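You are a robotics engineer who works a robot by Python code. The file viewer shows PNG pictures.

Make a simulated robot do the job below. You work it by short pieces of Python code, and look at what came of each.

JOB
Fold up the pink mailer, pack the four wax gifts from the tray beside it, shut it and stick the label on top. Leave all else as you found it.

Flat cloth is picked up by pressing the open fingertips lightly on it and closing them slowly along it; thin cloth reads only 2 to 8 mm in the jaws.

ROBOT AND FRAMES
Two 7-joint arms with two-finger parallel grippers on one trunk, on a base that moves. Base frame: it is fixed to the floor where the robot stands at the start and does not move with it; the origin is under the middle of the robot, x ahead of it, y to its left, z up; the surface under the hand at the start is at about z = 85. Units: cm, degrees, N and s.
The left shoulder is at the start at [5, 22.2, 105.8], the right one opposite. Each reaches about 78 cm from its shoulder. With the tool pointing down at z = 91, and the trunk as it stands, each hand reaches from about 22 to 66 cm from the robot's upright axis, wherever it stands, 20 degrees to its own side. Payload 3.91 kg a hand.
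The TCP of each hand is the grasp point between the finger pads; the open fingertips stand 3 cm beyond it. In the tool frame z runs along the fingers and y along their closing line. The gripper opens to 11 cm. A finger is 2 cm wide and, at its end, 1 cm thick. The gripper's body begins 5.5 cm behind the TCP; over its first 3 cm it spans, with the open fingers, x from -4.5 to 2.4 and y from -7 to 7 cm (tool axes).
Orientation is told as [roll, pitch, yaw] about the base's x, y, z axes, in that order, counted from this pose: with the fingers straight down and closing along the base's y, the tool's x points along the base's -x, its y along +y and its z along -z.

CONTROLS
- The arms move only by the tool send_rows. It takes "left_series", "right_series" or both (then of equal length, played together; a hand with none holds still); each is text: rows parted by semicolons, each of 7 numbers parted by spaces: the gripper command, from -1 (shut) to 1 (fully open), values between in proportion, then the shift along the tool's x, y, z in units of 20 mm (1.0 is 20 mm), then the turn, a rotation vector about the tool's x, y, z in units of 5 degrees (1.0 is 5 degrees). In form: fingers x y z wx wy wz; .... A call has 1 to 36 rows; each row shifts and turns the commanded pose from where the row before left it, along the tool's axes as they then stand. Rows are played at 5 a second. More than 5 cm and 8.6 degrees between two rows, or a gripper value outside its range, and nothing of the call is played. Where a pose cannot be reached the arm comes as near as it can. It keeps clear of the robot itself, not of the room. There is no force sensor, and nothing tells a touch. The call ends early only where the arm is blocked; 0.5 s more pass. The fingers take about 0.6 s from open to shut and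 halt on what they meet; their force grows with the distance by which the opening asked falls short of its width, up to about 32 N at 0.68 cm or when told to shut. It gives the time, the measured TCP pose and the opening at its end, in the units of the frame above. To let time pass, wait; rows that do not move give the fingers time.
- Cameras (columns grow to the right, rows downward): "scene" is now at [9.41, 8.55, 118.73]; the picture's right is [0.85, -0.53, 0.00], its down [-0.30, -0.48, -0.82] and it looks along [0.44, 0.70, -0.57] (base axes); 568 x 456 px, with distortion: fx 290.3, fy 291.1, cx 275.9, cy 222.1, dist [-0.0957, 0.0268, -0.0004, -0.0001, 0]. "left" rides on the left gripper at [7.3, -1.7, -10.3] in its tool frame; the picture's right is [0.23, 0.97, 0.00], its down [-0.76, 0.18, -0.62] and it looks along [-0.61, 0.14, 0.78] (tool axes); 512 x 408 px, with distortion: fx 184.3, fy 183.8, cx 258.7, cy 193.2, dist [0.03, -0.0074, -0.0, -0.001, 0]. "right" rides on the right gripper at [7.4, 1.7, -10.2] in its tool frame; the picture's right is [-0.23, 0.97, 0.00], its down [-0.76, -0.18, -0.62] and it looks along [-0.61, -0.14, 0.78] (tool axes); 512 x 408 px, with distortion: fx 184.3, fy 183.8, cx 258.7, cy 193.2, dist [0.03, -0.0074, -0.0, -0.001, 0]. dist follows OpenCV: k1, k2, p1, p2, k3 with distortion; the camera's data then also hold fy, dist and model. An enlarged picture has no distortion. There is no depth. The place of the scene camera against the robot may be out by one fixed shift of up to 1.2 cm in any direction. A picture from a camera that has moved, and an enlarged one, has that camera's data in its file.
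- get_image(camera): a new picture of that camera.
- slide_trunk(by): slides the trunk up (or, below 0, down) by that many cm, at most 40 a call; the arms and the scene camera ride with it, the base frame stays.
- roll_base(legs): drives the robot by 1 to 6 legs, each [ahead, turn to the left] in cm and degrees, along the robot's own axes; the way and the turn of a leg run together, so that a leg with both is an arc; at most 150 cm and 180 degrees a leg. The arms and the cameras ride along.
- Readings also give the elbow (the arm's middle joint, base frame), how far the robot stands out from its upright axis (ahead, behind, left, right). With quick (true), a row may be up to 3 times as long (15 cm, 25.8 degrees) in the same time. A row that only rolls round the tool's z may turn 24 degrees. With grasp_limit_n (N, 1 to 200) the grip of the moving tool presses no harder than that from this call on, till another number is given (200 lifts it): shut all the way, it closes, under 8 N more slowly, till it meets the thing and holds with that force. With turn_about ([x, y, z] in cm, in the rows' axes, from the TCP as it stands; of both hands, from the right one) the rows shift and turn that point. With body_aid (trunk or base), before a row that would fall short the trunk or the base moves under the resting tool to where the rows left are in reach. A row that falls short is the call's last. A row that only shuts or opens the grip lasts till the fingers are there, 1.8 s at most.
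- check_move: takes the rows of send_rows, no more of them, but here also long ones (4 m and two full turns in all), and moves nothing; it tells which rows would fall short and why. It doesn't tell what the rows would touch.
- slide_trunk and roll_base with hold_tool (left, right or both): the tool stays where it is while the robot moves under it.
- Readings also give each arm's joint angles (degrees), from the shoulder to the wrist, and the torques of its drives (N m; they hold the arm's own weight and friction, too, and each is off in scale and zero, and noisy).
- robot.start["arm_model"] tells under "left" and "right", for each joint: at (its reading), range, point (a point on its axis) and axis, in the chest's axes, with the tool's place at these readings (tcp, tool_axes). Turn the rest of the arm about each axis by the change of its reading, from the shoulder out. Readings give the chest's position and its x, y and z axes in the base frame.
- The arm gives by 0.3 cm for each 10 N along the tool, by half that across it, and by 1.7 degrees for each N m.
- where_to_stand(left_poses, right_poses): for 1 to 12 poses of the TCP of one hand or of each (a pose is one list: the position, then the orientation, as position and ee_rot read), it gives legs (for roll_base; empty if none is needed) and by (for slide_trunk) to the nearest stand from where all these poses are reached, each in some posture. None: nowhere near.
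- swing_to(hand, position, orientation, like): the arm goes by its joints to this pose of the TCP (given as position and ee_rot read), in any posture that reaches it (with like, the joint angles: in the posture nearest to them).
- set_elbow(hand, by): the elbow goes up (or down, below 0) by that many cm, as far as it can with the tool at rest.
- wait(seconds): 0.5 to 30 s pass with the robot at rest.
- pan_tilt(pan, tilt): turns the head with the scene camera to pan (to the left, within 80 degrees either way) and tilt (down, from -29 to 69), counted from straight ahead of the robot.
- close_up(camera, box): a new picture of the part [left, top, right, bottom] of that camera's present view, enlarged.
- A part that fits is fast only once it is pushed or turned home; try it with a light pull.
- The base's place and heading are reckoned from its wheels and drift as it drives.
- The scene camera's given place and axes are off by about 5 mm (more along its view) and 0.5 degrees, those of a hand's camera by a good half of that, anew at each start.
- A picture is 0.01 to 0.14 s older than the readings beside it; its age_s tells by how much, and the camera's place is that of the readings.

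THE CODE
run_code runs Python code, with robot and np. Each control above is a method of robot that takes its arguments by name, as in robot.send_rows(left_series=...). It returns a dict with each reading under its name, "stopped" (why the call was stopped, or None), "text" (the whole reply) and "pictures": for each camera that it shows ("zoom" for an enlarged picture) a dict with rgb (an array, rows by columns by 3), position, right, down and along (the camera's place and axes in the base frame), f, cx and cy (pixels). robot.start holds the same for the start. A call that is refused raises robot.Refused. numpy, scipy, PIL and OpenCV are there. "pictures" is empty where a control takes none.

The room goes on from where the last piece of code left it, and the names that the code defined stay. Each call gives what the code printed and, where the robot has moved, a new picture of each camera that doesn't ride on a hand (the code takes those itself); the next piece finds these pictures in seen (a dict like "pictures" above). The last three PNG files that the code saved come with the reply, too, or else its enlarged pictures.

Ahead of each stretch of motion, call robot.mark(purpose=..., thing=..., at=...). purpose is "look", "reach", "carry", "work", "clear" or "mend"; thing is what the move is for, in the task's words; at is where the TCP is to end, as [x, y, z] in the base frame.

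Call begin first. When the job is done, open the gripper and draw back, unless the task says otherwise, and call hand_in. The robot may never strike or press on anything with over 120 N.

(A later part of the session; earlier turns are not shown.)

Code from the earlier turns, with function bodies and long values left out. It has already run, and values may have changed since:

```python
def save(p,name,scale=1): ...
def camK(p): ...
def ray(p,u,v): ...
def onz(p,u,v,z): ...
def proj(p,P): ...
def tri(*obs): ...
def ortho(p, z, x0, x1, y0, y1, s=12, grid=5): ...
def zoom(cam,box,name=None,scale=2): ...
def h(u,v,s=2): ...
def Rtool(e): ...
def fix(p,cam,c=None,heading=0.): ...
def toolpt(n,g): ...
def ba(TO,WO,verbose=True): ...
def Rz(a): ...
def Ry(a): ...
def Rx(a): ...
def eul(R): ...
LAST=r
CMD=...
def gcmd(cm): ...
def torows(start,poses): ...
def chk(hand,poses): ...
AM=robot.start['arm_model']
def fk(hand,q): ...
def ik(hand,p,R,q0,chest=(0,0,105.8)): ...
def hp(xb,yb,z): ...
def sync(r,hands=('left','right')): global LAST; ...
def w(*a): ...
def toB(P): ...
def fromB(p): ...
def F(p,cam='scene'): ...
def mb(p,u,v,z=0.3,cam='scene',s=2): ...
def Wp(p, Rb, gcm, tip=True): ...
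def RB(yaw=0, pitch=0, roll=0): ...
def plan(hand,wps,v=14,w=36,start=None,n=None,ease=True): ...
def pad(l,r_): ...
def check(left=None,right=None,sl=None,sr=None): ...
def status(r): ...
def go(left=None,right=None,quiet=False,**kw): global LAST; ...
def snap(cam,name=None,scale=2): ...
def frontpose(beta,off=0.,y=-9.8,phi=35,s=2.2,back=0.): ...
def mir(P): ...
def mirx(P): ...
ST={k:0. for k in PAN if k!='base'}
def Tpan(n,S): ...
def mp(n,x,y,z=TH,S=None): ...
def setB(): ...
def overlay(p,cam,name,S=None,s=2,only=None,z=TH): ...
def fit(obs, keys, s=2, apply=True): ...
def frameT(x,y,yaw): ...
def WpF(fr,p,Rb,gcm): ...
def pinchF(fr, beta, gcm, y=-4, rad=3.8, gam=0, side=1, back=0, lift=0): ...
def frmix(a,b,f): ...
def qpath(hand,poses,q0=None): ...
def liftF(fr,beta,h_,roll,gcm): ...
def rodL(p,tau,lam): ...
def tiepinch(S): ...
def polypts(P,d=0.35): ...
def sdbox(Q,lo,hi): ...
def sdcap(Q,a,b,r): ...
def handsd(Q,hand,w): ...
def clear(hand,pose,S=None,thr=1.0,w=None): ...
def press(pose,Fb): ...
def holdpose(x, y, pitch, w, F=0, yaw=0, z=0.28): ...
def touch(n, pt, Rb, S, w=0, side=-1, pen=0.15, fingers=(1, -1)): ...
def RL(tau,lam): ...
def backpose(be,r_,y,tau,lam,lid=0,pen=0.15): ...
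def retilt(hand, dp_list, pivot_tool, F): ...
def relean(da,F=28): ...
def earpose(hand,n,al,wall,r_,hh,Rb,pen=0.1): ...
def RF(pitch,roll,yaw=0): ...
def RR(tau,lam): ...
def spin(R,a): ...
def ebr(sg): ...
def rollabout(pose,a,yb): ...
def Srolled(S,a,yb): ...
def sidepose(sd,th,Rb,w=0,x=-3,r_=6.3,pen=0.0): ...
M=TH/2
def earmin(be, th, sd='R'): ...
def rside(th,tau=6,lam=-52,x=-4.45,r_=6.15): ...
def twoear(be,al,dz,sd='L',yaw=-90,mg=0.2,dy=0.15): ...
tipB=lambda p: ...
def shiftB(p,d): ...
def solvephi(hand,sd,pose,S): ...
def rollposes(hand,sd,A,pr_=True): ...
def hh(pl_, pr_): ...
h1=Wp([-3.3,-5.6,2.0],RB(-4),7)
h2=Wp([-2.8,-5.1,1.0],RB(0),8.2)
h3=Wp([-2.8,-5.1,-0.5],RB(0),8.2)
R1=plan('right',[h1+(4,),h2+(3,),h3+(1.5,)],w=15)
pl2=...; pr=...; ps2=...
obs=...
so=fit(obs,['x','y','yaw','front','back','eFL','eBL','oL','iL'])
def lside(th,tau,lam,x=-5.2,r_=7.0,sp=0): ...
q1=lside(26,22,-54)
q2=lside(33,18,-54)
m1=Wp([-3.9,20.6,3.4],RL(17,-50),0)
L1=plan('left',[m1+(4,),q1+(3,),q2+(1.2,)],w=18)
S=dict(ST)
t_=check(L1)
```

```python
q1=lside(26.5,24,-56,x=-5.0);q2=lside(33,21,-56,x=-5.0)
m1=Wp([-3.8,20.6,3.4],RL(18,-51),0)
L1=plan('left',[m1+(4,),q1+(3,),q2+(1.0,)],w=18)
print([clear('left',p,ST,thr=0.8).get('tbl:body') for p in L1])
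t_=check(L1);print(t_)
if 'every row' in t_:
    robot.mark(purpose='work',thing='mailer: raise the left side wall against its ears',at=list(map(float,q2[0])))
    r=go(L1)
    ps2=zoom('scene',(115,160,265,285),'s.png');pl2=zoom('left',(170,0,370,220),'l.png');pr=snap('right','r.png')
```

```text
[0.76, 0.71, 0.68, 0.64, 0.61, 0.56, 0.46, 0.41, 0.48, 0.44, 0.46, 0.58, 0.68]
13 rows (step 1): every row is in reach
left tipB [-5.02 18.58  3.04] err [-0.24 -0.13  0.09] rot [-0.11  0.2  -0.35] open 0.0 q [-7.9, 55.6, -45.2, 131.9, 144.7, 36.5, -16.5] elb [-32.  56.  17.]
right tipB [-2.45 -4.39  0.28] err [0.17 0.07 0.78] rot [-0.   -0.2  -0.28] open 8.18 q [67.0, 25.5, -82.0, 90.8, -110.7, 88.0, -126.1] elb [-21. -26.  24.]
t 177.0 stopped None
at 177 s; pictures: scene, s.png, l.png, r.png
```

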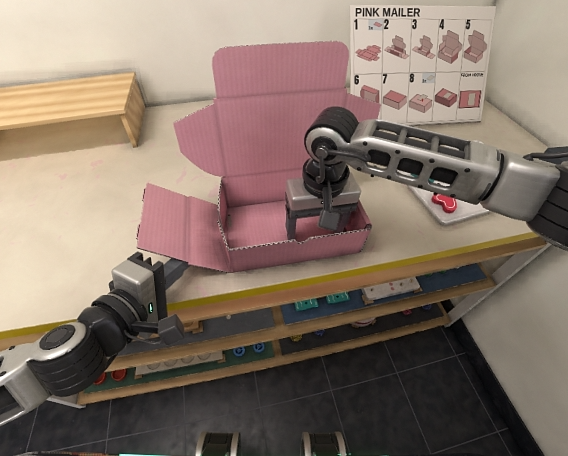

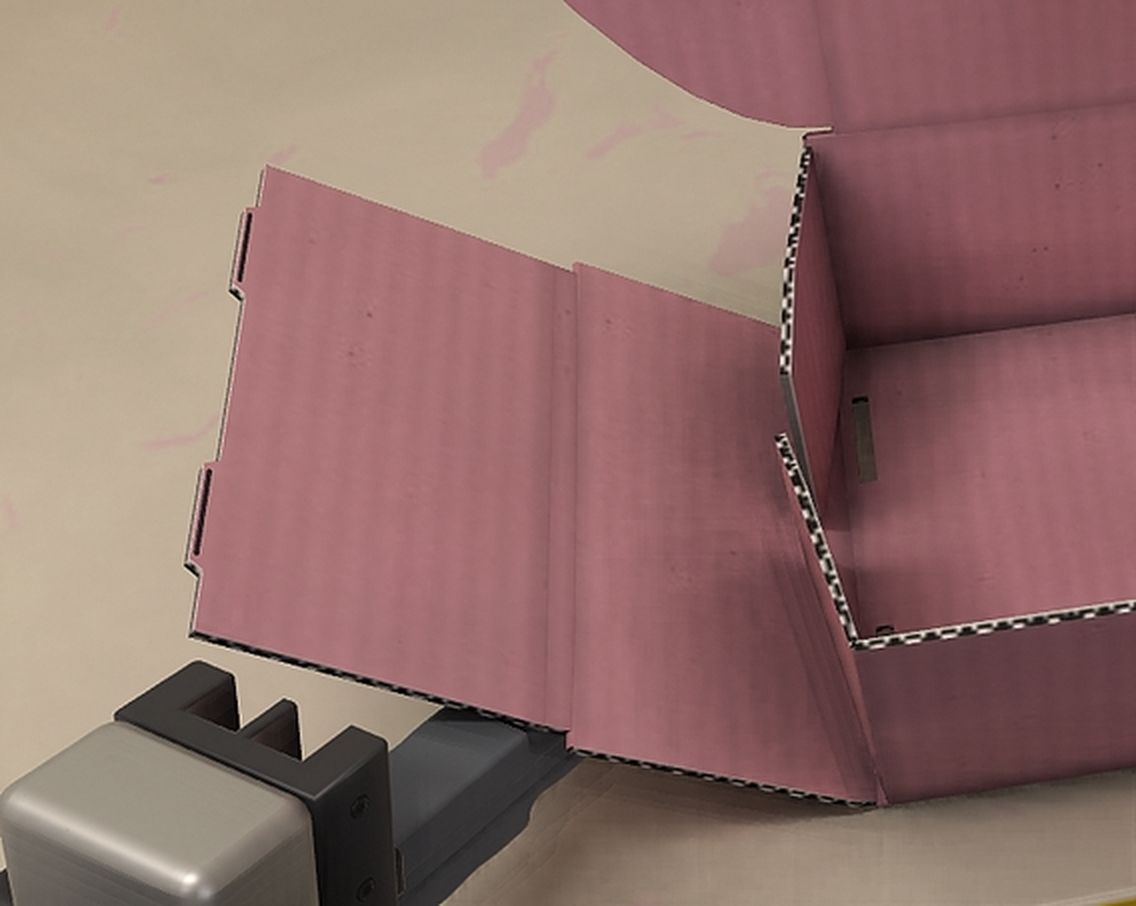

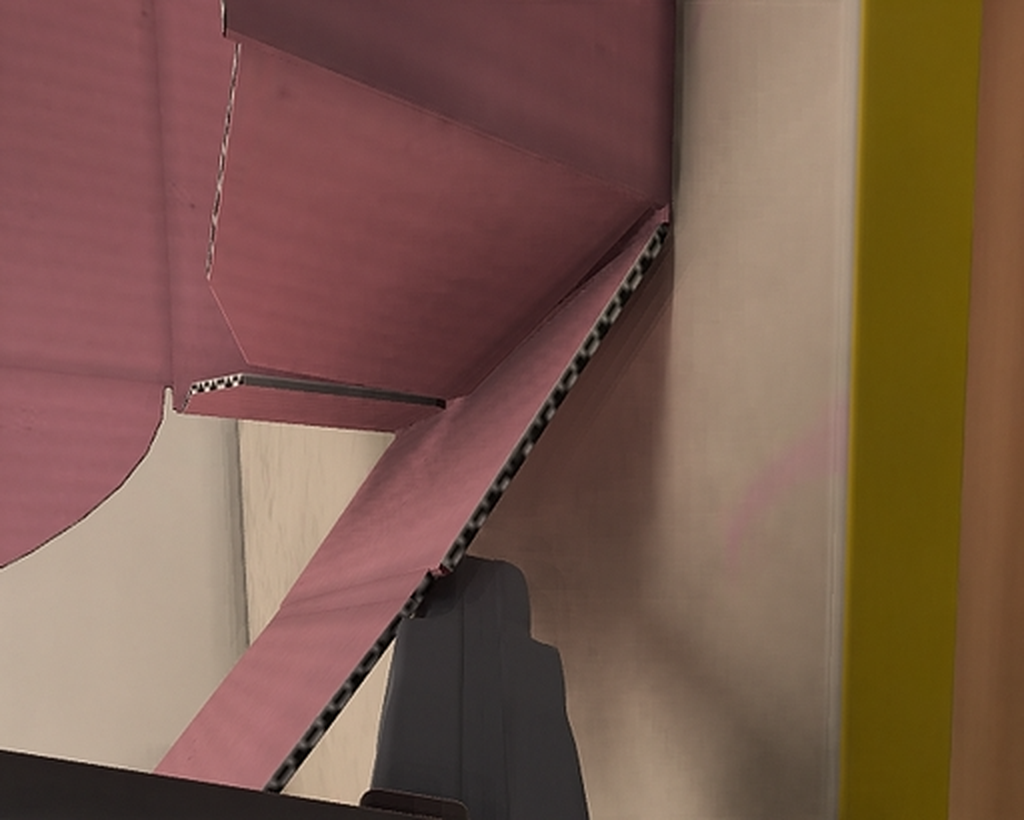

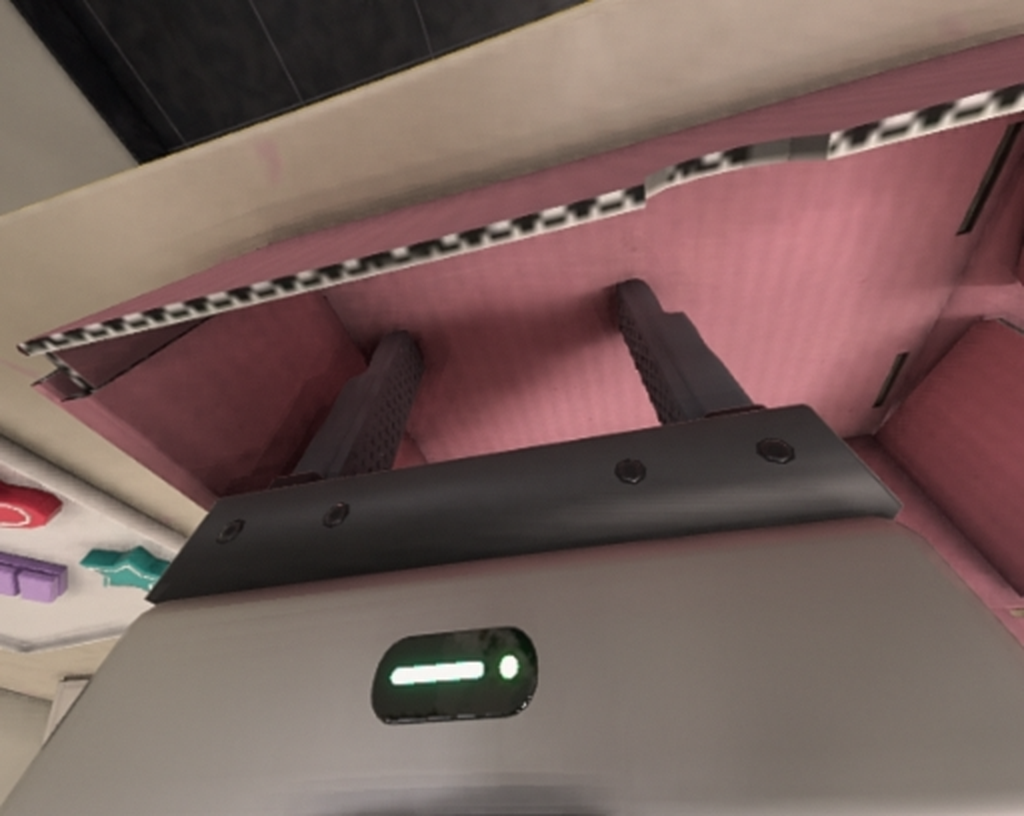

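```python
ST.update(front=85,back=85.5,eFL=88,eBL=88)
A3=[(42,16,-53,0,0,6.9,-5.1),(55,11,-49,0,0,6.7,-5.0),(70,8,-46,3,0,6.4,-4.8),(83,6,-43,8,0.0,6.3,-4.5),(88,6,-41,12,0.0,6.4,-4.4),(88.3,6,-39,12,3,6.0,-4.3),(88.3,10,-33,11,6.3,5.8,-4.1),(88.5,22,-24,7,7.4,5.8,-3.7),(88.5,35,-16,5,7.7,5.8,-3.3),(88.5,50,-10,3,7.5,5.8,-2.9),(88.5,65,-5,2,7.0,5.8,-2.5),(88.5,78,-3,1,6.4,5.8,-2.2),(88.5,90,0,0,5.8,5.6,-2),(88.5,90,0,0,5.3,4.6,-2),(88.5,90,0,0,4.4,3.6,-2),(88.5,90,0,0,3.3,3.0,-2)]
LP=rollposes('left','L',A3)
L1=plan('left',[p+(5,) for p in LP],v=5,w=24)
print(check(L1))
print(qpath('left',LP).round(0))
print([hh(p,CMD['right']) for p in LP[8:]])
print(AM['left']['range'])
```

```text
(42, 16, -53, 0, 6.9) [-4.75 17.98  3.77] phi 0 s 0.0 {'oL:f+': 0.74, 'oL:f-': -0.05, 'sL:f-': 0.09, 'iL:f-': 0.0, 'tbl:body': 0.64}
(55, 11, -49, 0, 6.7) [-4.52 16.68  4.71] phi 0 s 0.0 {'oL:f+': 0.6, 'oL:f-': 0.04, 'sL:f-': 0.51, 'iL:f-': 0.55, 'tbl:body': 0.74}
(70, 8, -46, 0, 6.4) [-4.25 15.    5.43] phi 0 s 0.0 {'oL:f+': 0.33, 'oL:f-': 0.03, 'sL:f-': 0.78, 'tbl:body': 0.85}
(83, 6, -43, 0.0, 6.3) [-3.87 13.46  6.06] phi 0 s 0.0 {'oL:f+': 0.06, 'oL:f-': 0.03, 'sL:f-': 0.55}
(88, 6, -41, 0.0, 6.4) [-3.73 12.85  6.38] phi 0 s 0.0 {'eFL:f+': 0.42, 'eFL:f-': 0.48, 'oL:f+': -0.03, 'oL:f-': 0.0, 'sL:f-': 0.26, 'iL:f-': 0.79}
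(88.3, 6, -39, 3, 6.0) [-3.17 12.86  7.88] phi -1.0 s 1.1 {'eFL:f+': 0.42, 'oL:f+': -0.02, 'iL:f-': 0.02}
(88.3, 10, -33, 6.3, 5.8) [-2.47 12.57  9.21] phi 7.0 s 4.0 {'eFL:f+': 0.43, 'oL:f+': 0.0, 'iL:f-': 0.08}
(88.5, 22, -24, 7.4, 5.8) [-1.9  11.48  9.45] phi 27.0 s 4.9 {'eFL:f+': 0.43, 'oL:f+': 0.04, 'iL:f-': 0.02}
(88.5, 35, -16, 7.7, 5.8) [-1.61 10.41  9.12] phi 48.0 s 5.4 {'eFL:f+': 0.41, 'oL:f+': -0.01, 'iL:f-': 0.14}
(88.5, 50, -10, 7.5, 5.8) [-1.59  9.53  8.36] phi 69.0 s 5.8 {'eFL:f+': 0.39, 'oL:f+': 0.01, 'iL:f-': 0.12}
(88.5, 65, -5, 7.0, 5.8) [-1.71  9.08  7.42] phi 88.0 s 5.7 {'eFL:f+': 0.42, 'oL:f+': 0.04, 'sL:f+': 0.75, 'iL:f-': 0.08}
(88.5, 78, -3, 6.4, 5.8) [-1.74  9.06  6.6 ] phi 104.0 s 5.7 {'eFL:f+': 0.41, 'oL:f+': 0.01, 'sL:f+': 0.34, 'iL:f+': 0.82, 'iL:f-': 0.12}
(88.5, 90, 0, 5.8, 5.6) [-2.    9.21  5.73] phi 119.0 s 5.8 {'eFL:f+': 0.4, 'oL:f+': -0.08, 'sL:f+': -0.08, 'iL:f+': 0.39, 'iL:f-': 0.12}
(88.5, 90, 0, 5.3, 4.6) [-2.    9.44  4.73] phi 129.0 s 5.9 {'eFL:f+': 0.37, 'oL:f+': -0.1, 'sL:f+': -0.1, 'iL:f+': 0.39, 'iL:f-': 0.04}
(88.5, 90, 0, 4.4, 3.6) [-2.    9.86  3.73] phi 142.0 s 5.9 {'eFL:f+': 0.34, 'oL:f+': -0.13, 'sL:f+': -0.13, 'iL:f+': 0.39, 'iL:f-': 0.08}
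(88.5, 90, 0, 3.3, 3.0) [-2.   10.39  3.13] phi 154.0 s 5.7 {'eFL:f+': 0.33, 'oL:f+': -0.15, 'sL:f+': -0.15, 'iL:f+': 0.39, 'iL:f-': 0.06}
34 rows (step 1): left hand would fall short: row 21, 22 (row 21: joint 3, 5 at its end (1 is at the shoulder); short by 0.2 cm and 4.0 degrees; another posture of the arm reaches the last pose; with body_aid the robot looks for a place from which the rows are in reach)
[[ -11.   54.  -42.  129.  136.   29.  -11.    0.]
 [ -14.   50.  -37.  127.  127.   20.   -7.    0.]
 [ -13.   46.  -35.  125.  125.   15.   -4.    0.]
 [ -11.   44.  -35.  123.  127.   10.   -1.    0.]
 [  -9.   45.  -36.  123.  130.    9.    1.    0.]
 [  -4.   49.  -39.  124.  134.   10.    1.    0.]
 [  13.   59.  -52.  125.  146.   10.    0.    0.]
 [  68.   64. -103.  124.  164.   11.   -0.    0.]
 [ 106.   49. -138.  120.  164.    6.   16.    0.]
 [ 119.   31. -147.  115.  119.   -5.   72.    0.]
 [ 120.   21. -144.  109.  123.  -20.   72.    0.]
 [ 121.   12. -143.  103.  126.  -32.   73.    0.]
 [ 120.    3. -143.   96.  127.  -43.   72.    0.]
 [ 118.    3. -144.   96.  127.  -42.   73.    0.]
 [ 117.    3. -145.   96.  126.  -41.   73.    0.]
 [ 117.    3. -146.   97.  125.  -40.   73.    0.]]
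[6.2, 4.4, 3.9, 3.5, 2.2, 2.2, 2.6, 3.1]
[[-66.0, 170.0], [-23.0, 147.0], [-147.0, 147.0], [2.0, 144.0], [-164.0, 164.0], [-115.0, 115.0], [-172.0, 172.0]]
at 177 s; pictures: scene
```

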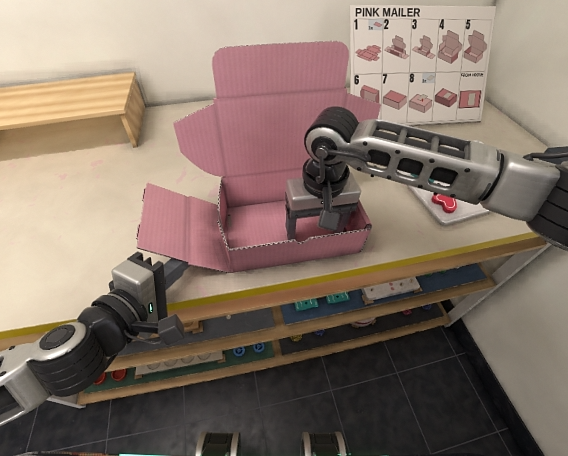

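```python
def mkA(lams,taus,sps):
    base=[(42,0,6.9,-5.1),(55,0,6.7,-5.0),(70,0,6.4,-4.7),(83,0,6.3,-4.4),(88,0,6.4,-4.2),(88.3,3,6.0,-4.0),(88.3,6.3,5.8,-3.8),(88.5,7.4,5.8,-3.5),(88.5,7.7,5.8,-3.2),(88.5,7.5,5.8,-2.9),(88.5,7.0,5.8,-2.5),(88.5,6.4,5.8,-2.2),(88.5,5.8,5.6,-2),(88.5,5.3,4.6,-2),(88.5,4.4,3.6,-2),(88.5,3.3,3.0,-2)]
    return [(b[0],t,l,s,b[1],b[2],b[3]) for b,l,t,s in zip(base,lams,taus,sps)]
for lams,taus,sps in [([-53,-48,-38,-29,-24,-22,-19,-15,-11,-7,-4,-2,0,0,0,0],[16,11,7,5,4,4,8,22,35,50,65,78,90,90,90,90],[0,0,3,8,12,12,10,7,5,3,2,1,0,0,0,0]),
 ([-53,-48,-38,-29,-22,-18,-12,-5,0,3,3,2,0,0,0,0],[16,11,7,4,3,3,8,22,35,50,65,78,90,90,90,90],[0,0,3,8,12,12,10,7,5,3,2,1,0,0,0,0]),
 ([-53,-49,-43,-37,-33,-30,-24,-15,-8,-4,-2,-1,0,0,0,0],[16,11,7,5,4,4,8,22,35,50,65,78,90,90,90,90],[0,0,3,8,12,12,10,7,5,3,2,1,0,0,0,0])]:
    A3=mkA(lams,taus,sps);LP=rollposes('left','L',A3,False)
    L1=plan('left',[p+(5,) for p in LP],v=5,w=24)
    print(check(L1));print(qpath('left',LP).round(0)[::2])
```

```text
34 rows (step 1): every row is in reach
[[-11.  54. -42. 129. 136.  29. -11.   0.]
 [-14.  46. -29. 121. 128.   0.  -6.   0.]
 [ -4.  46. -31. 113. 135. -17.   1.   0.]
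 [ 11.  55. -42. 115. 132. -16.  14.   0.]
 [ 36.  52. -52. 118.  78. -44.  72.   0.]
 [ 57.  37. -64. 109.  72. -78.  80.   0.]
 [ 68.  22. -75.  96.  70. -98.  81.   0.]
 [ 66.  23. -76.  96.  68. -96.  80.   0.]]
35 rows (step 1): every row is in reach
[[-11.  54. -42. 129. 136.  29. -11.   0.]
 [-14.  46. -29. 121. 128.   0.  -6.   0.]
 [ -4.  45. -30. 111. 136. -21.   0.   0.]
 [ 12.  53. -39. 111. 131. -27.  14.   0.]
 [ 43.  52. -57. 112.  95. -47.  54.   0.]
 [ 62.  38. -69. 108.  77. -76.  74.   0.]
 [ 71.  22. -79.  96.  73. -95.  82.   0.]
 [ 69.  24. -80.  96.  71. -93.  81.   0.]]
33 rows (step 1): every row is in reach
[[-11.  54. -42. 129. 136.  29. -11.   0.]
 [-15.  45. -31. 123. 125.   8.  -4.   0.]
 [ -9.  43. -30. 118. 131.  -6.   2.   0.]
 [ 10.  57. -44. 119. 132.  -7.  13.   0.]
 [ 40.  53. -56. 116.  84. -43.  67.   0.]
 [ 60.  38. -67. 109.  75. -76.  79.   0.]
 [ 70.  22. -78.  96.  72. -96.  82.   0.]
 [ 68.  23. -79.  96.  70. -94.  81.   0.]]
at 177 s; pictures: scene
```

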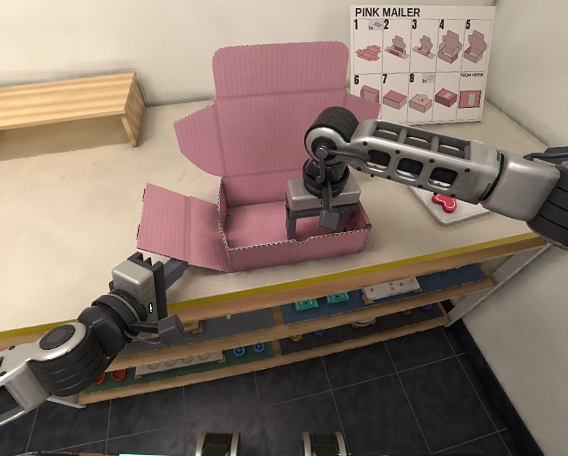

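```python
A3=mkA([-53,-48,-38,-29,-22,-18,-12,-5,0,3,3,2,0,0,0,0],[16,11,7,4,3,3,8,22,35,50,65,78,90,90,90,90],[0,0,3,8,12,12,10,7,5,3,2,1,0,0,0,0])
LP=rollposes('left','L',A3)
OFFL=np.array([0.15,0.12,-0.08])
L1=plan('left',[shiftB(p,OFFL)+(4,) for p in LP[:5]],v=4,w=20)
t_=check(L1);print(t_)
if 'every row' in t_:
    robot.mark(purpose='work',thing='mailer: roll the left side wall over its ears',at=list(map(float,LP[-1][0])))
    r=go(L1)
    ps=snap('scene','s.png');pl=snap('left');pr=snap('right','r.png')
    ST.update(oL=88,iL=0,eFL=90,eBL=90);overlay(pl,'left','l.png')
```

```text
(42, 16, -53, 0, 6.9) [-4.75 17.98  3.77] phi 0 s 0.0 {'oL:f+': 0.74, 'oL:f-': -0.05, 'sL:f-': 0.09, 'iL:f-': 0.0, 'tbl:body': 0.64}
(55, 11, -48, 0, 6.7) [-4.5  16.67  4.71] phi 0 s 0.0 {'oL:f+': 0.6, 'oL:f-': 0.04, 'sL:f-': 0.52, 'iL:f-': 0.57, 'tbl:body': 0.74}
(70, 7, -38, 0, 6.4) [-4.06 14.91  5.42] phi 0 s 0.0 {'oL:f+': 0.35, 'oL:f-': 0.03, 'sL:f-': 0.81, 'tbl:body': 0.68}
(83, 4, -29, 0, 6.3) [-3.67 13.29  6.04] phi 0 s 0.0 {'oL:f+': 0.09, 'oL:f-': 0.02, 'sL:f-': 0.58, 'tbl:body': 0.67}
(88, 3, -22, 0, 6.4) [-3.45 12.56  6.35] phi 0 s 0.0 {'eFL:f+': 0.44, 'eFL:f-': 0.47, 'oL:f+': -0.0, 'oL:f-': -0.02, 'sL:f-': 0.29, 'iL:f-': 0.82, 'tbl:body': 0.73}
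(88.3, 3, -18, 3, 6.0) [-2.87 12.49  7.88] phi 3.0 s 1.1 {'eFL:f+': 0.43, 'oL:f+': -0.01, 'sL:f-': 0.83, 'iL:f-': 0.04}
(88.3, 8, -12, 6.3, 5.8) [-2.48 12.07  9.25] phi 11.0 s 4.0 {'eFL:f+': 0.45, 'oL:f+': 0.05, 'iL:f-': 0.04}
(88.5, 22, -5, 7.4, 5.8) [-2.48 10.93  9.47] phi 32.0 s 5.1 {'eFL:f+': 0.42, 'oL:f+': 0.02, 'iL:f-': 0.06}
(88.5, 35, 0, 7.7, 5.8) [-2.68  9.98  9.15] phi 50.0 s 5.5 {'eFL:f+': 0.43, 'oL:f+': -0.01, 'iL:f-': 0.06}
(88.5, 50, 3, 7.5, 5.8) [-2.89  9.26  8.38] phi 70.0 s 5.9 {'eFL:f+': 0.42, 'oL:f+': 0.02, 'iL:f-': 0.11}
(88.5, 65, 3, 7.0, 5.8) [-2.61  8.97  7.43] phi 88.0 s 5.9 {'eFL:f+': 0.43, 'oL:f+': 0.03, 'sL:f+': 0.77, 'iL:f-': 0.06}
(88.5, 78, 2, 6.4, 5.8) [-2.32  9.    6.6 ] phi 103.0 s 5.9 {'eFL:f+': 0.42, 'oL:f+': 0.01, 'sL:f+': 0.34, 'iL:f+': 0.83, 'iL:f-': 0.04}
(88.5, 90, 0, 5.8, 5.6) [-2.    9.21  5.73] phi 119.0 s 5.8 {'eFL:f+': 0.4, 'oL:f+': -0.08, 'sL:f+': -0.08, 'iL:f+': 0.39, 'iL:f-': 0.12}
(88.5, 90, 0, 5.3, 4.6) [-2.    9.44  4.73] phi 129.0 s 5.9 {'eFL:f+': 0.37, 'oL:f+': -0.1, 'sL:f+': -0.1, 'iL:f+': 0.39, 'iL:f-': 0.04}
(88.5, 90, 0, 4.4, 3.6) [-2.    9.86  3.73] phi 142.0 s 5.9 {'eFL:f+': 0.34, 'oL:f+': -0.13, 'sL:f+': -0.13, 'iL:f+': 0.39, 'iL:f-': 0.08}
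(88.5, 90, 0, 3.3, 3.0) [-2.   10.39  3.13] phi 154.0 s 5.7 {'eFL:f+': 0.33, 'oL:f+': -0.15, 'sL:f+': -0.15, 'iL:f+': 0.39, 'iL:f-': 0.06}
12 rows (step 1): every row is in reach
left tipB [-3.41 12.64  6.45] err [-0.09 -0.04  0.17] rot [-0.25 -0.08 -0.23] open 0.0 q [-6.1, 41.7, -25.4, 111.2, 127.9, -24.9, 6.1] elb [-33.  51.  11.]
right tipB [-2.44 -4.38  0.28] err [0.18 0.08 0.78] rot [-0.   -0.1  -0.08] open 8.18 q [67.0, 25.5, -82.0, 90.8, -110.7, 88.0, -126.1] elb [-21. -26.  24.]
t 179.8 stopped None
at 180 s; pictures: scene, s.png, r.png, l.png
```

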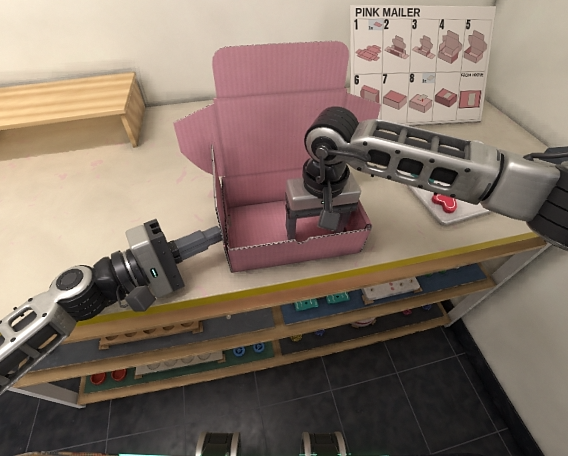

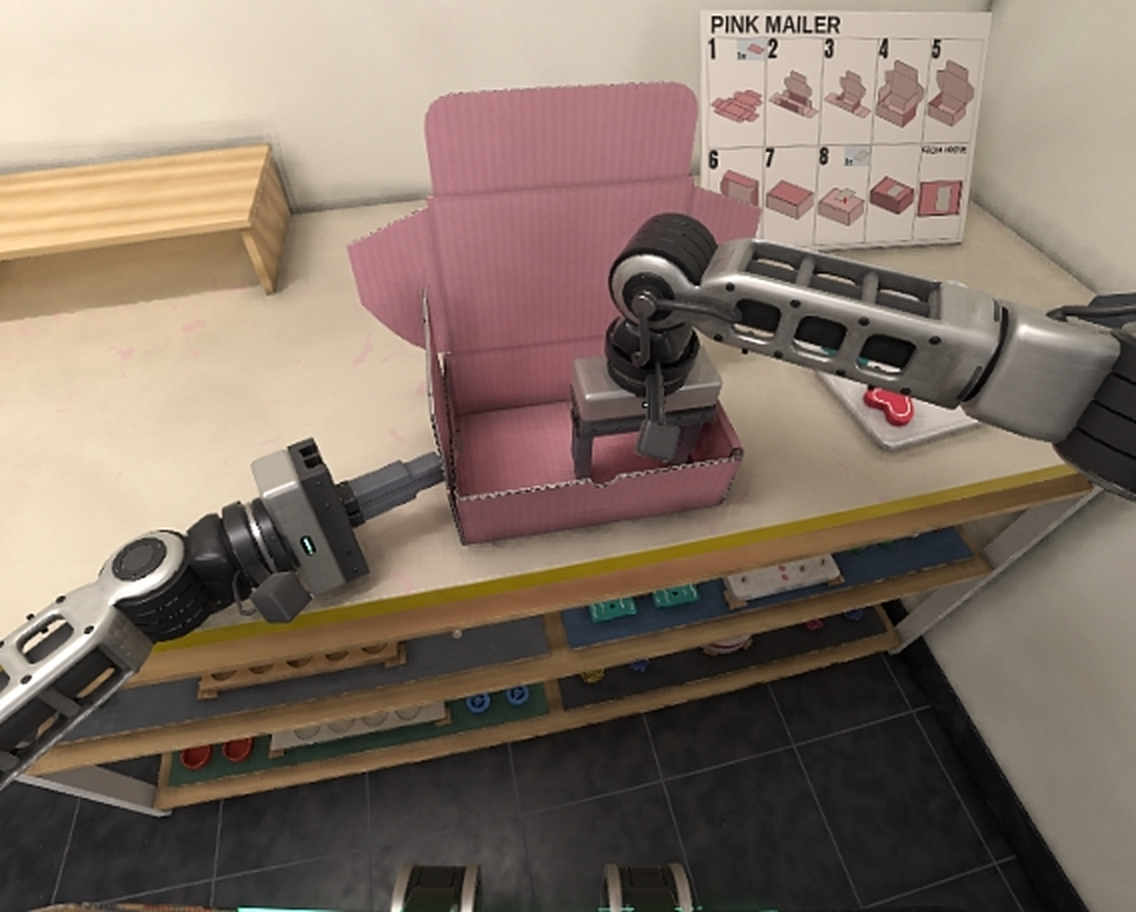

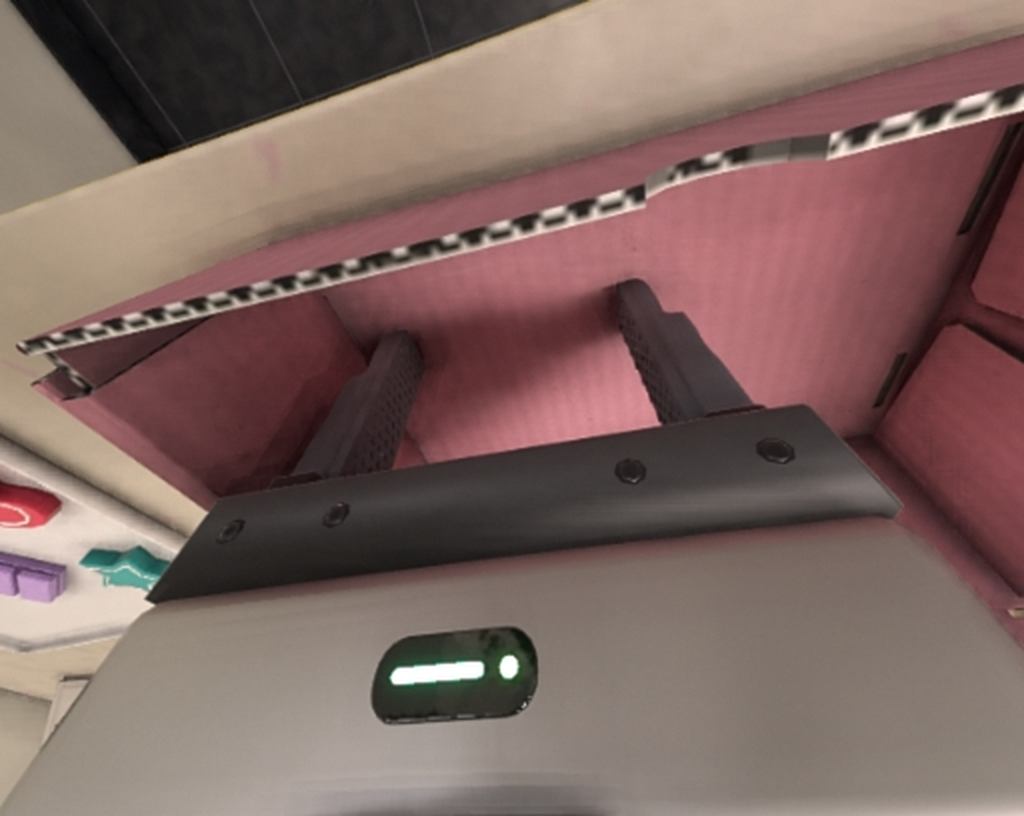

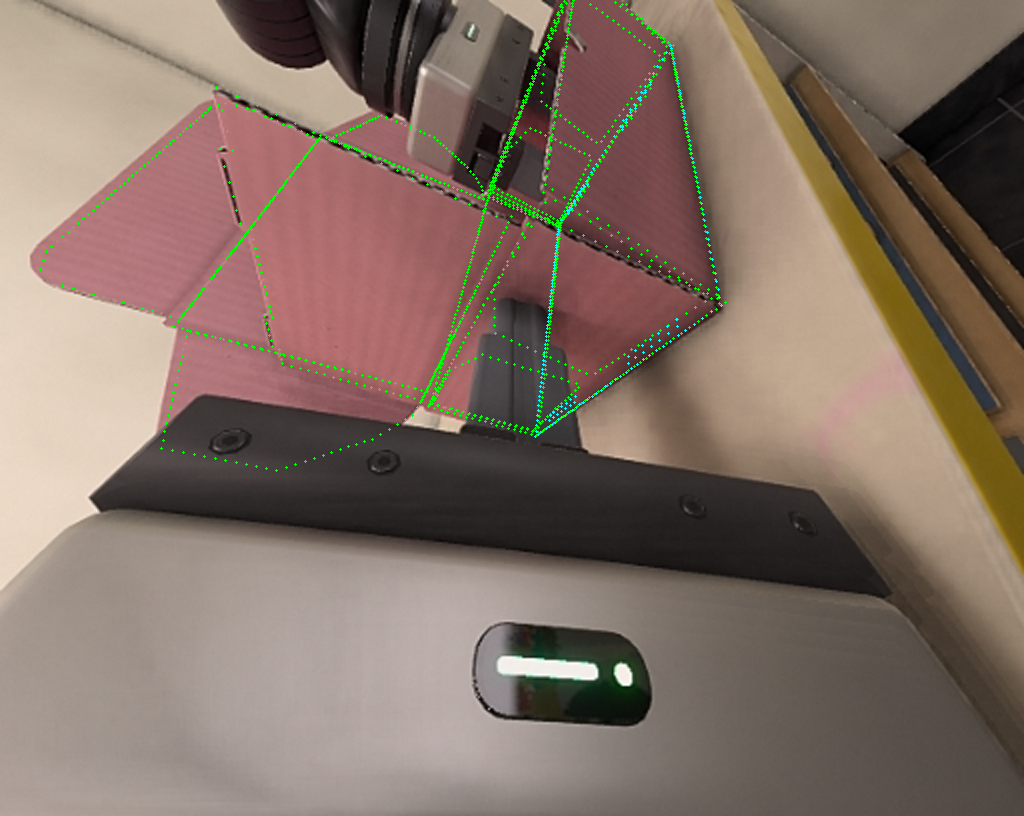

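```python
OFFL=np.array([0.1,0.03,-0.12])
L1=plan('left',[shiftB(p,OFFL)+(5,) for p in LP[5:11]],v=5,w=24)
t_=check(L1);print(t_)
if 'every row' in t_:
    r=go(L1)
    ps=snap('scene','s.png');pl=snap('left');pr=snap('right','r.png')
    ST.update(oL=88.5,sL=80,iL=5,eFL=90,eBL=90);overlay(pl,'left','l.png')
```

```text
18 rows (step 1): every row is in reach
left tipB [-2.83  9.05  7.53] err [-0.32  0.08  0.21] rot [-0.52 -0.23  0.05] open 7.05 q [61.6, 38.2, -68.8, 108.7, 77.4, -74.9, 74.0] elb [-11.  46.  23.]
right tipB [-2.44 -4.37  0.28] err [0.18 0.09 0.78] rot [-0.   -0.2   0.02] open 8.18 q [67.0, 25.5, -82.1, 90.8, -110.8, 87.9, -126.2] elb [-21. -26.  24.]
t 183.9 stopped None
at 184 s; pictures: scene, s.png, r.png, l.png
```

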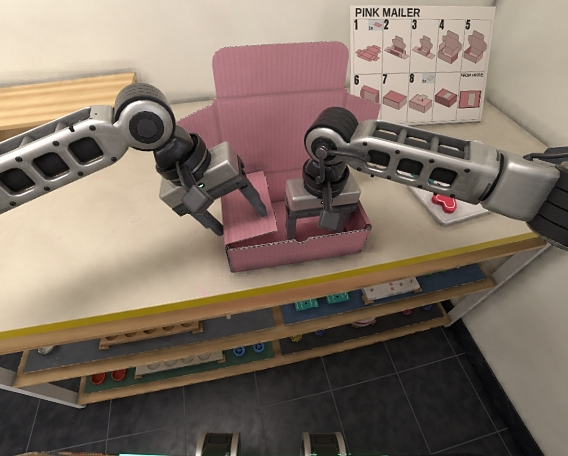

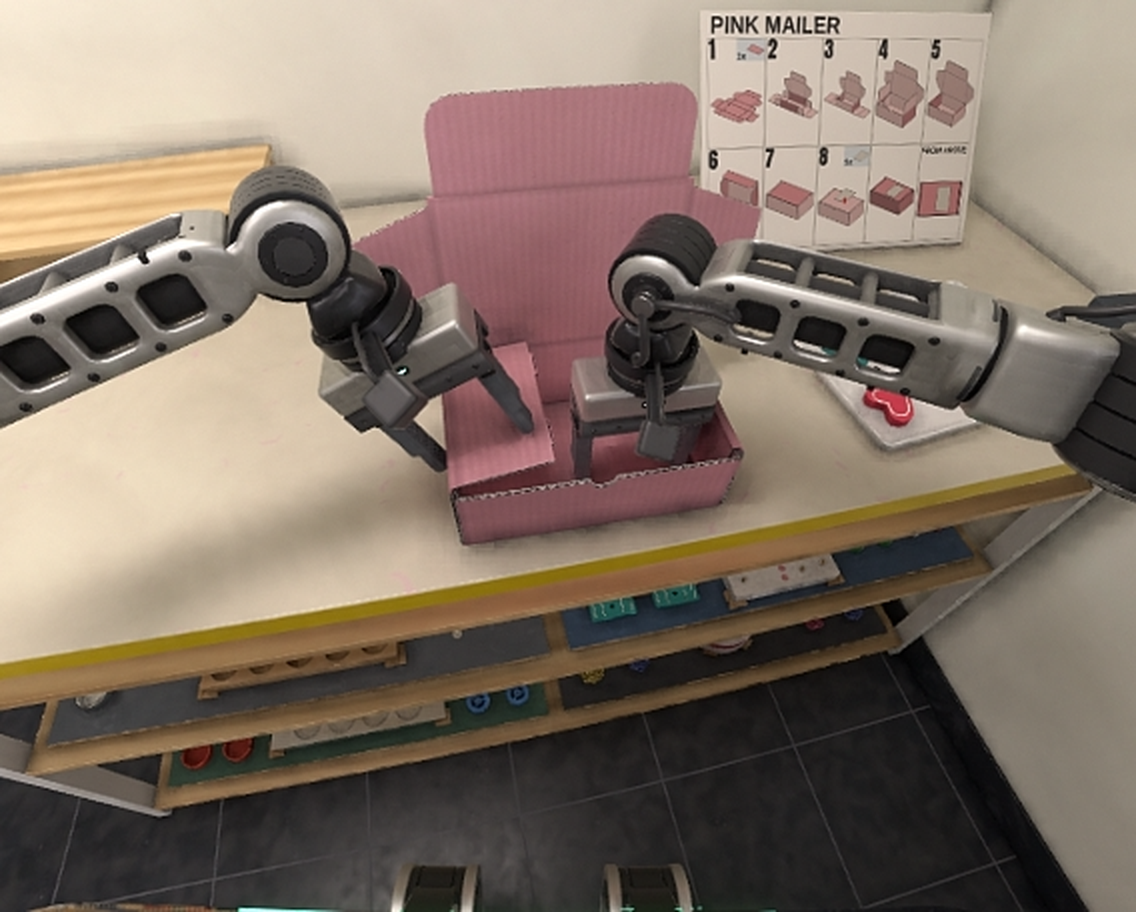

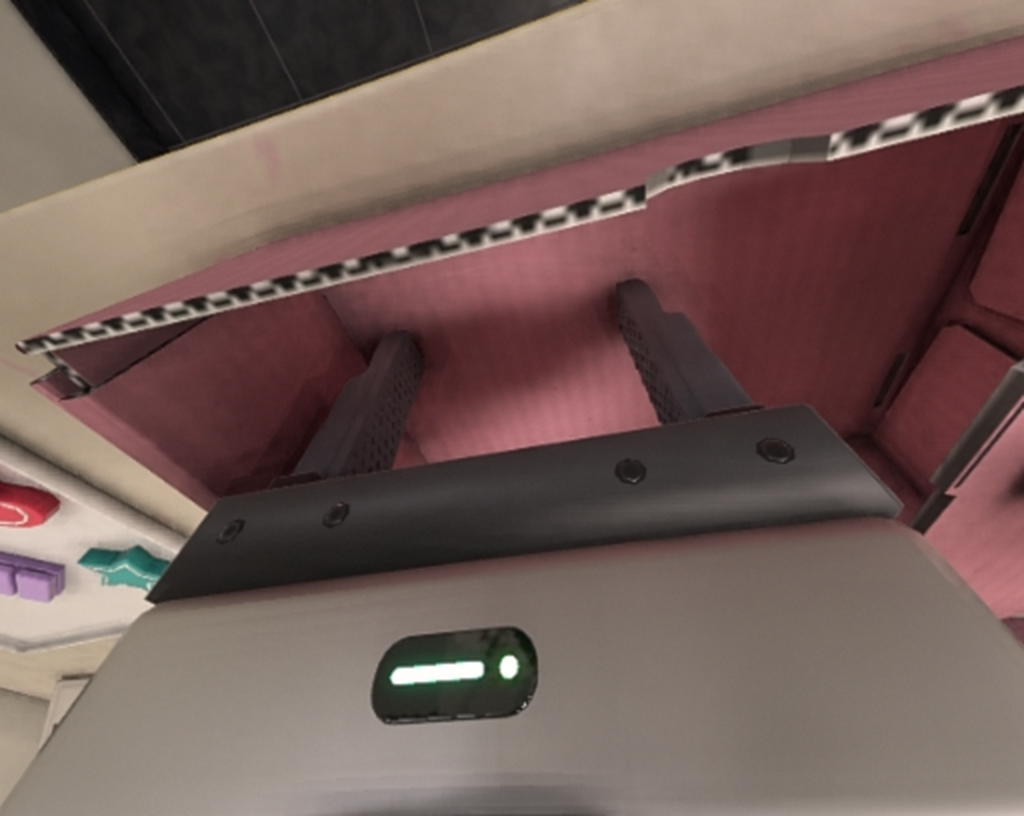

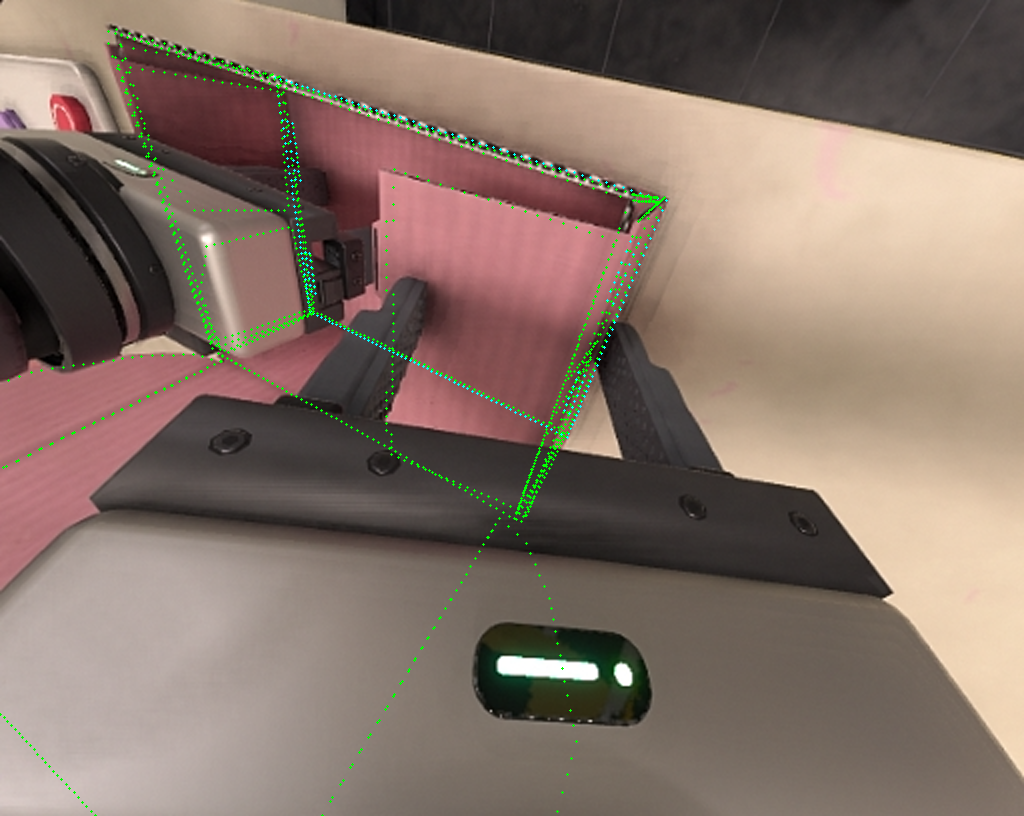

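```python
OFFL=np.array([0.2,0.0,-0.15])
e1=Wp([-2,10.87,2.95],RB(0),2.3);e2=Wp([-2,11.33,3.2],RB(0),1.35);e3=Wp([-2,11.55,3.35],RB(0),0.55)
wp=[shiftB(p,OFFL)+(s,) for p,s in zip(LP[11:]+[e1,e2,e3],(5,5,4,4,3,1.3,0.9,0.6))]
L1=plan('left',wp,w=26)
t_=check(L1);print(t_,[hh(p,CMD['right']) for p in L1[::2]])
if 'every row' in t_:
    r=go(L1)
    ps=snap('scene','s.png');pl=snap('left','l.png');pz=zoom('right',(420,50,512,230),'r.png')
```

```text
17 rows (step 1): every row is in reach [3.8, 3.4, 2.5, 2.3, 3.0, 3.6, 3.9, 4.2, 4.3]
left tipB [-1.87 11.21  3.6 ] err [-0.07 -0.28  0.4 ] rot [-1.1  -0.1  -0.05] open 1.44 q [68.9, 26.8, -80.4, 98.7, 71.6, -91.4, 80.4] elb [-9. 40. 25.]
right tipB [-2.33 -4.38  0.27] err [0.29 0.08 0.77] rot [-0.   -0.3   0.22] open 8.18 q [67.0, 25.5, -82.1, 90.9, -110.9, 87.9, -126.3] elb [-21. -27.  24.]
t 187.4 stopped None
at 188 s; pictures: scene, s.png, l.png, r.png
```

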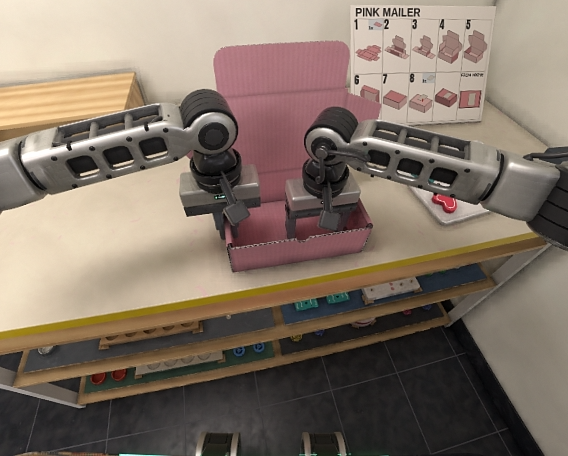

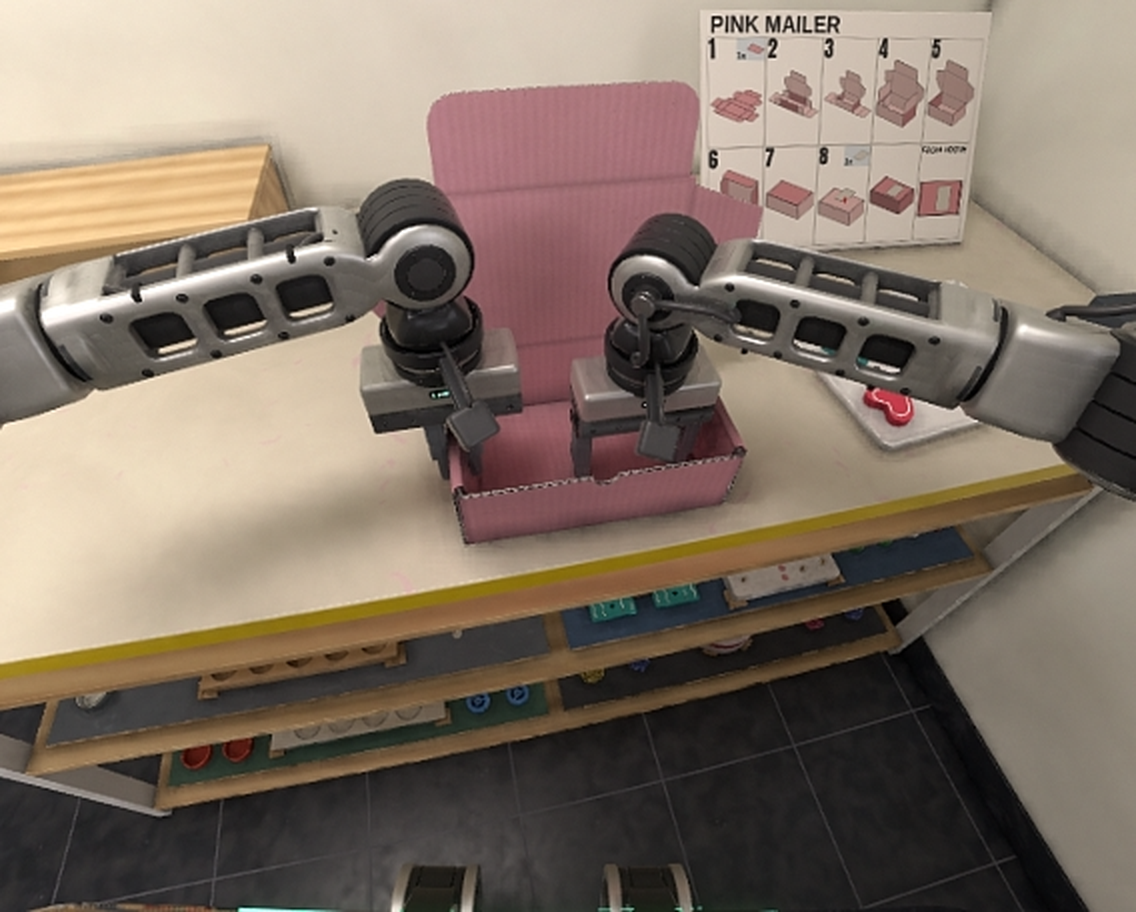

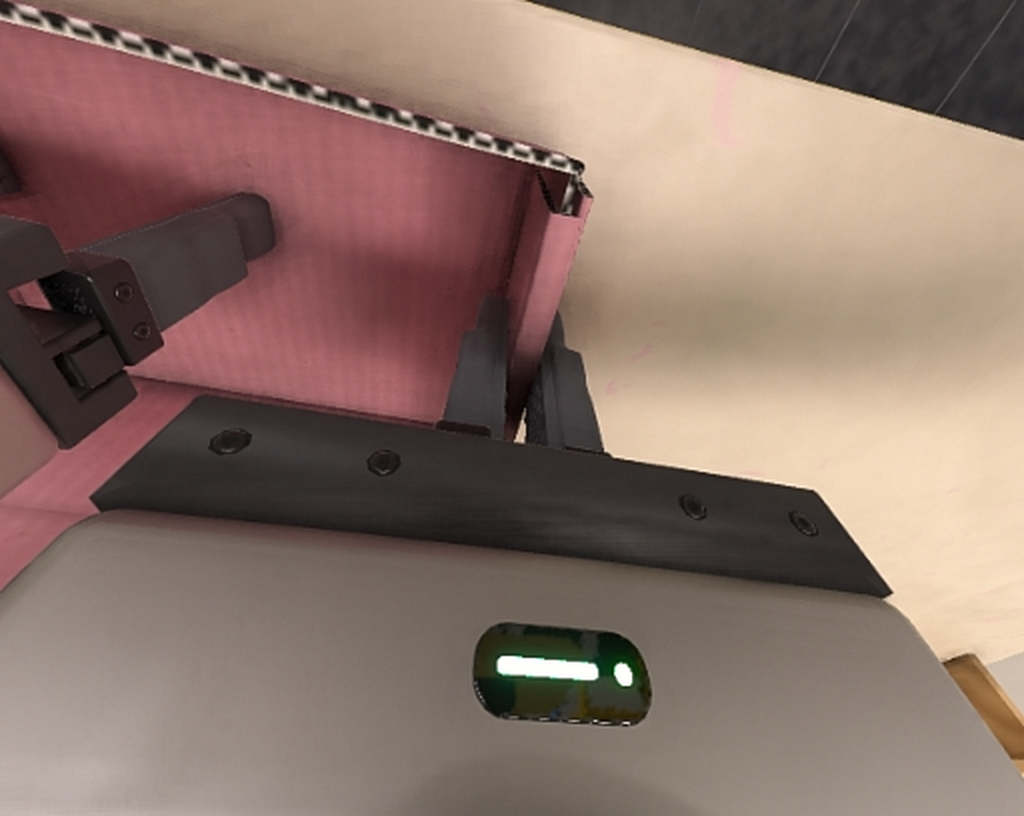

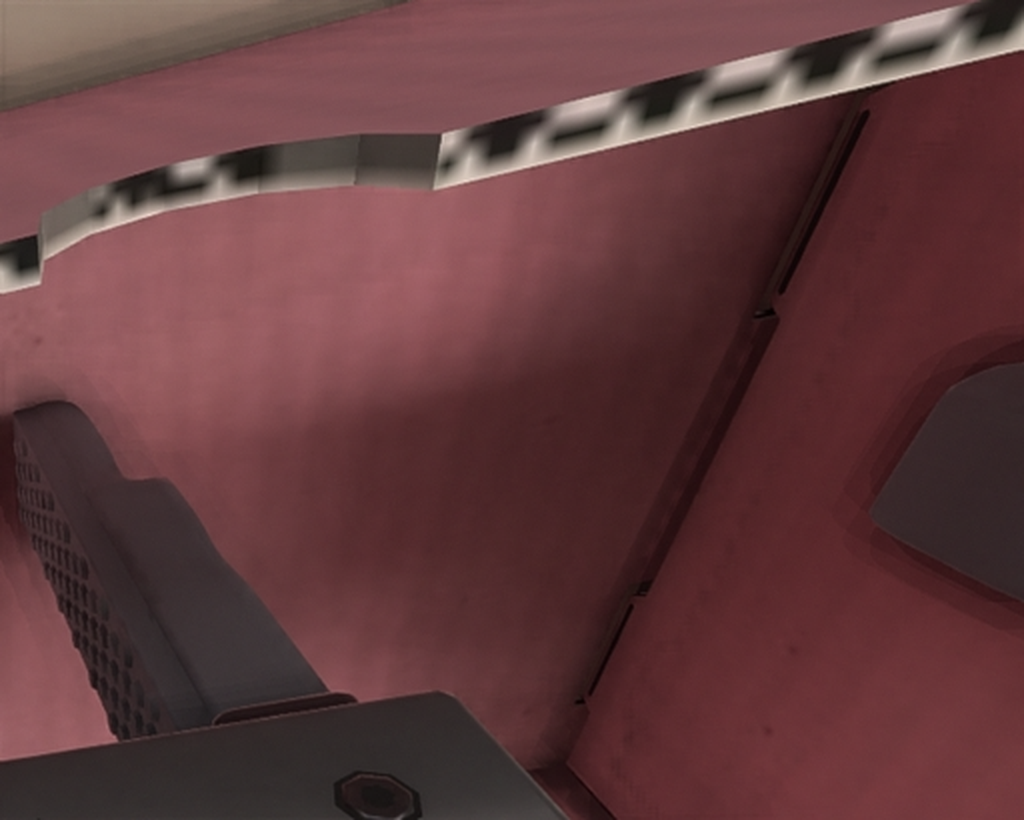

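```python
e4=Wp([-1.8,11.5,3.85],RB(0),0.55)
L1=plan('left',[e4+(0.6,)],n=5)
r=go(L1)
pl=zoom('left',(200,60,330,230),'l.png');pz=zoom('right',(420,50,512,230),'r.png')
```

```text
left tipB [-1.98 11.29  3.59] err [-0.18 -0.2  -0.26] rot [-0.1  -0.    0.25] open 0.86 q [69.2, 26.7, -80.6, 98.9, 71.7, -92.6, 81.0] elb [-9. 39. 25.]
right tipB [-2.34 -4.31  0.29] err [0.27 0.13 0.79] rot [ 0.3  -0.3   0.52] open 8.17 q [67.0, 25.6, -82.0, 91.0, -110.7, 87.9, -126.5] elb [-21. -26.  24.]
t 189.3 stopped None
at 189 s; pictures: scene, l.png, r.png
```

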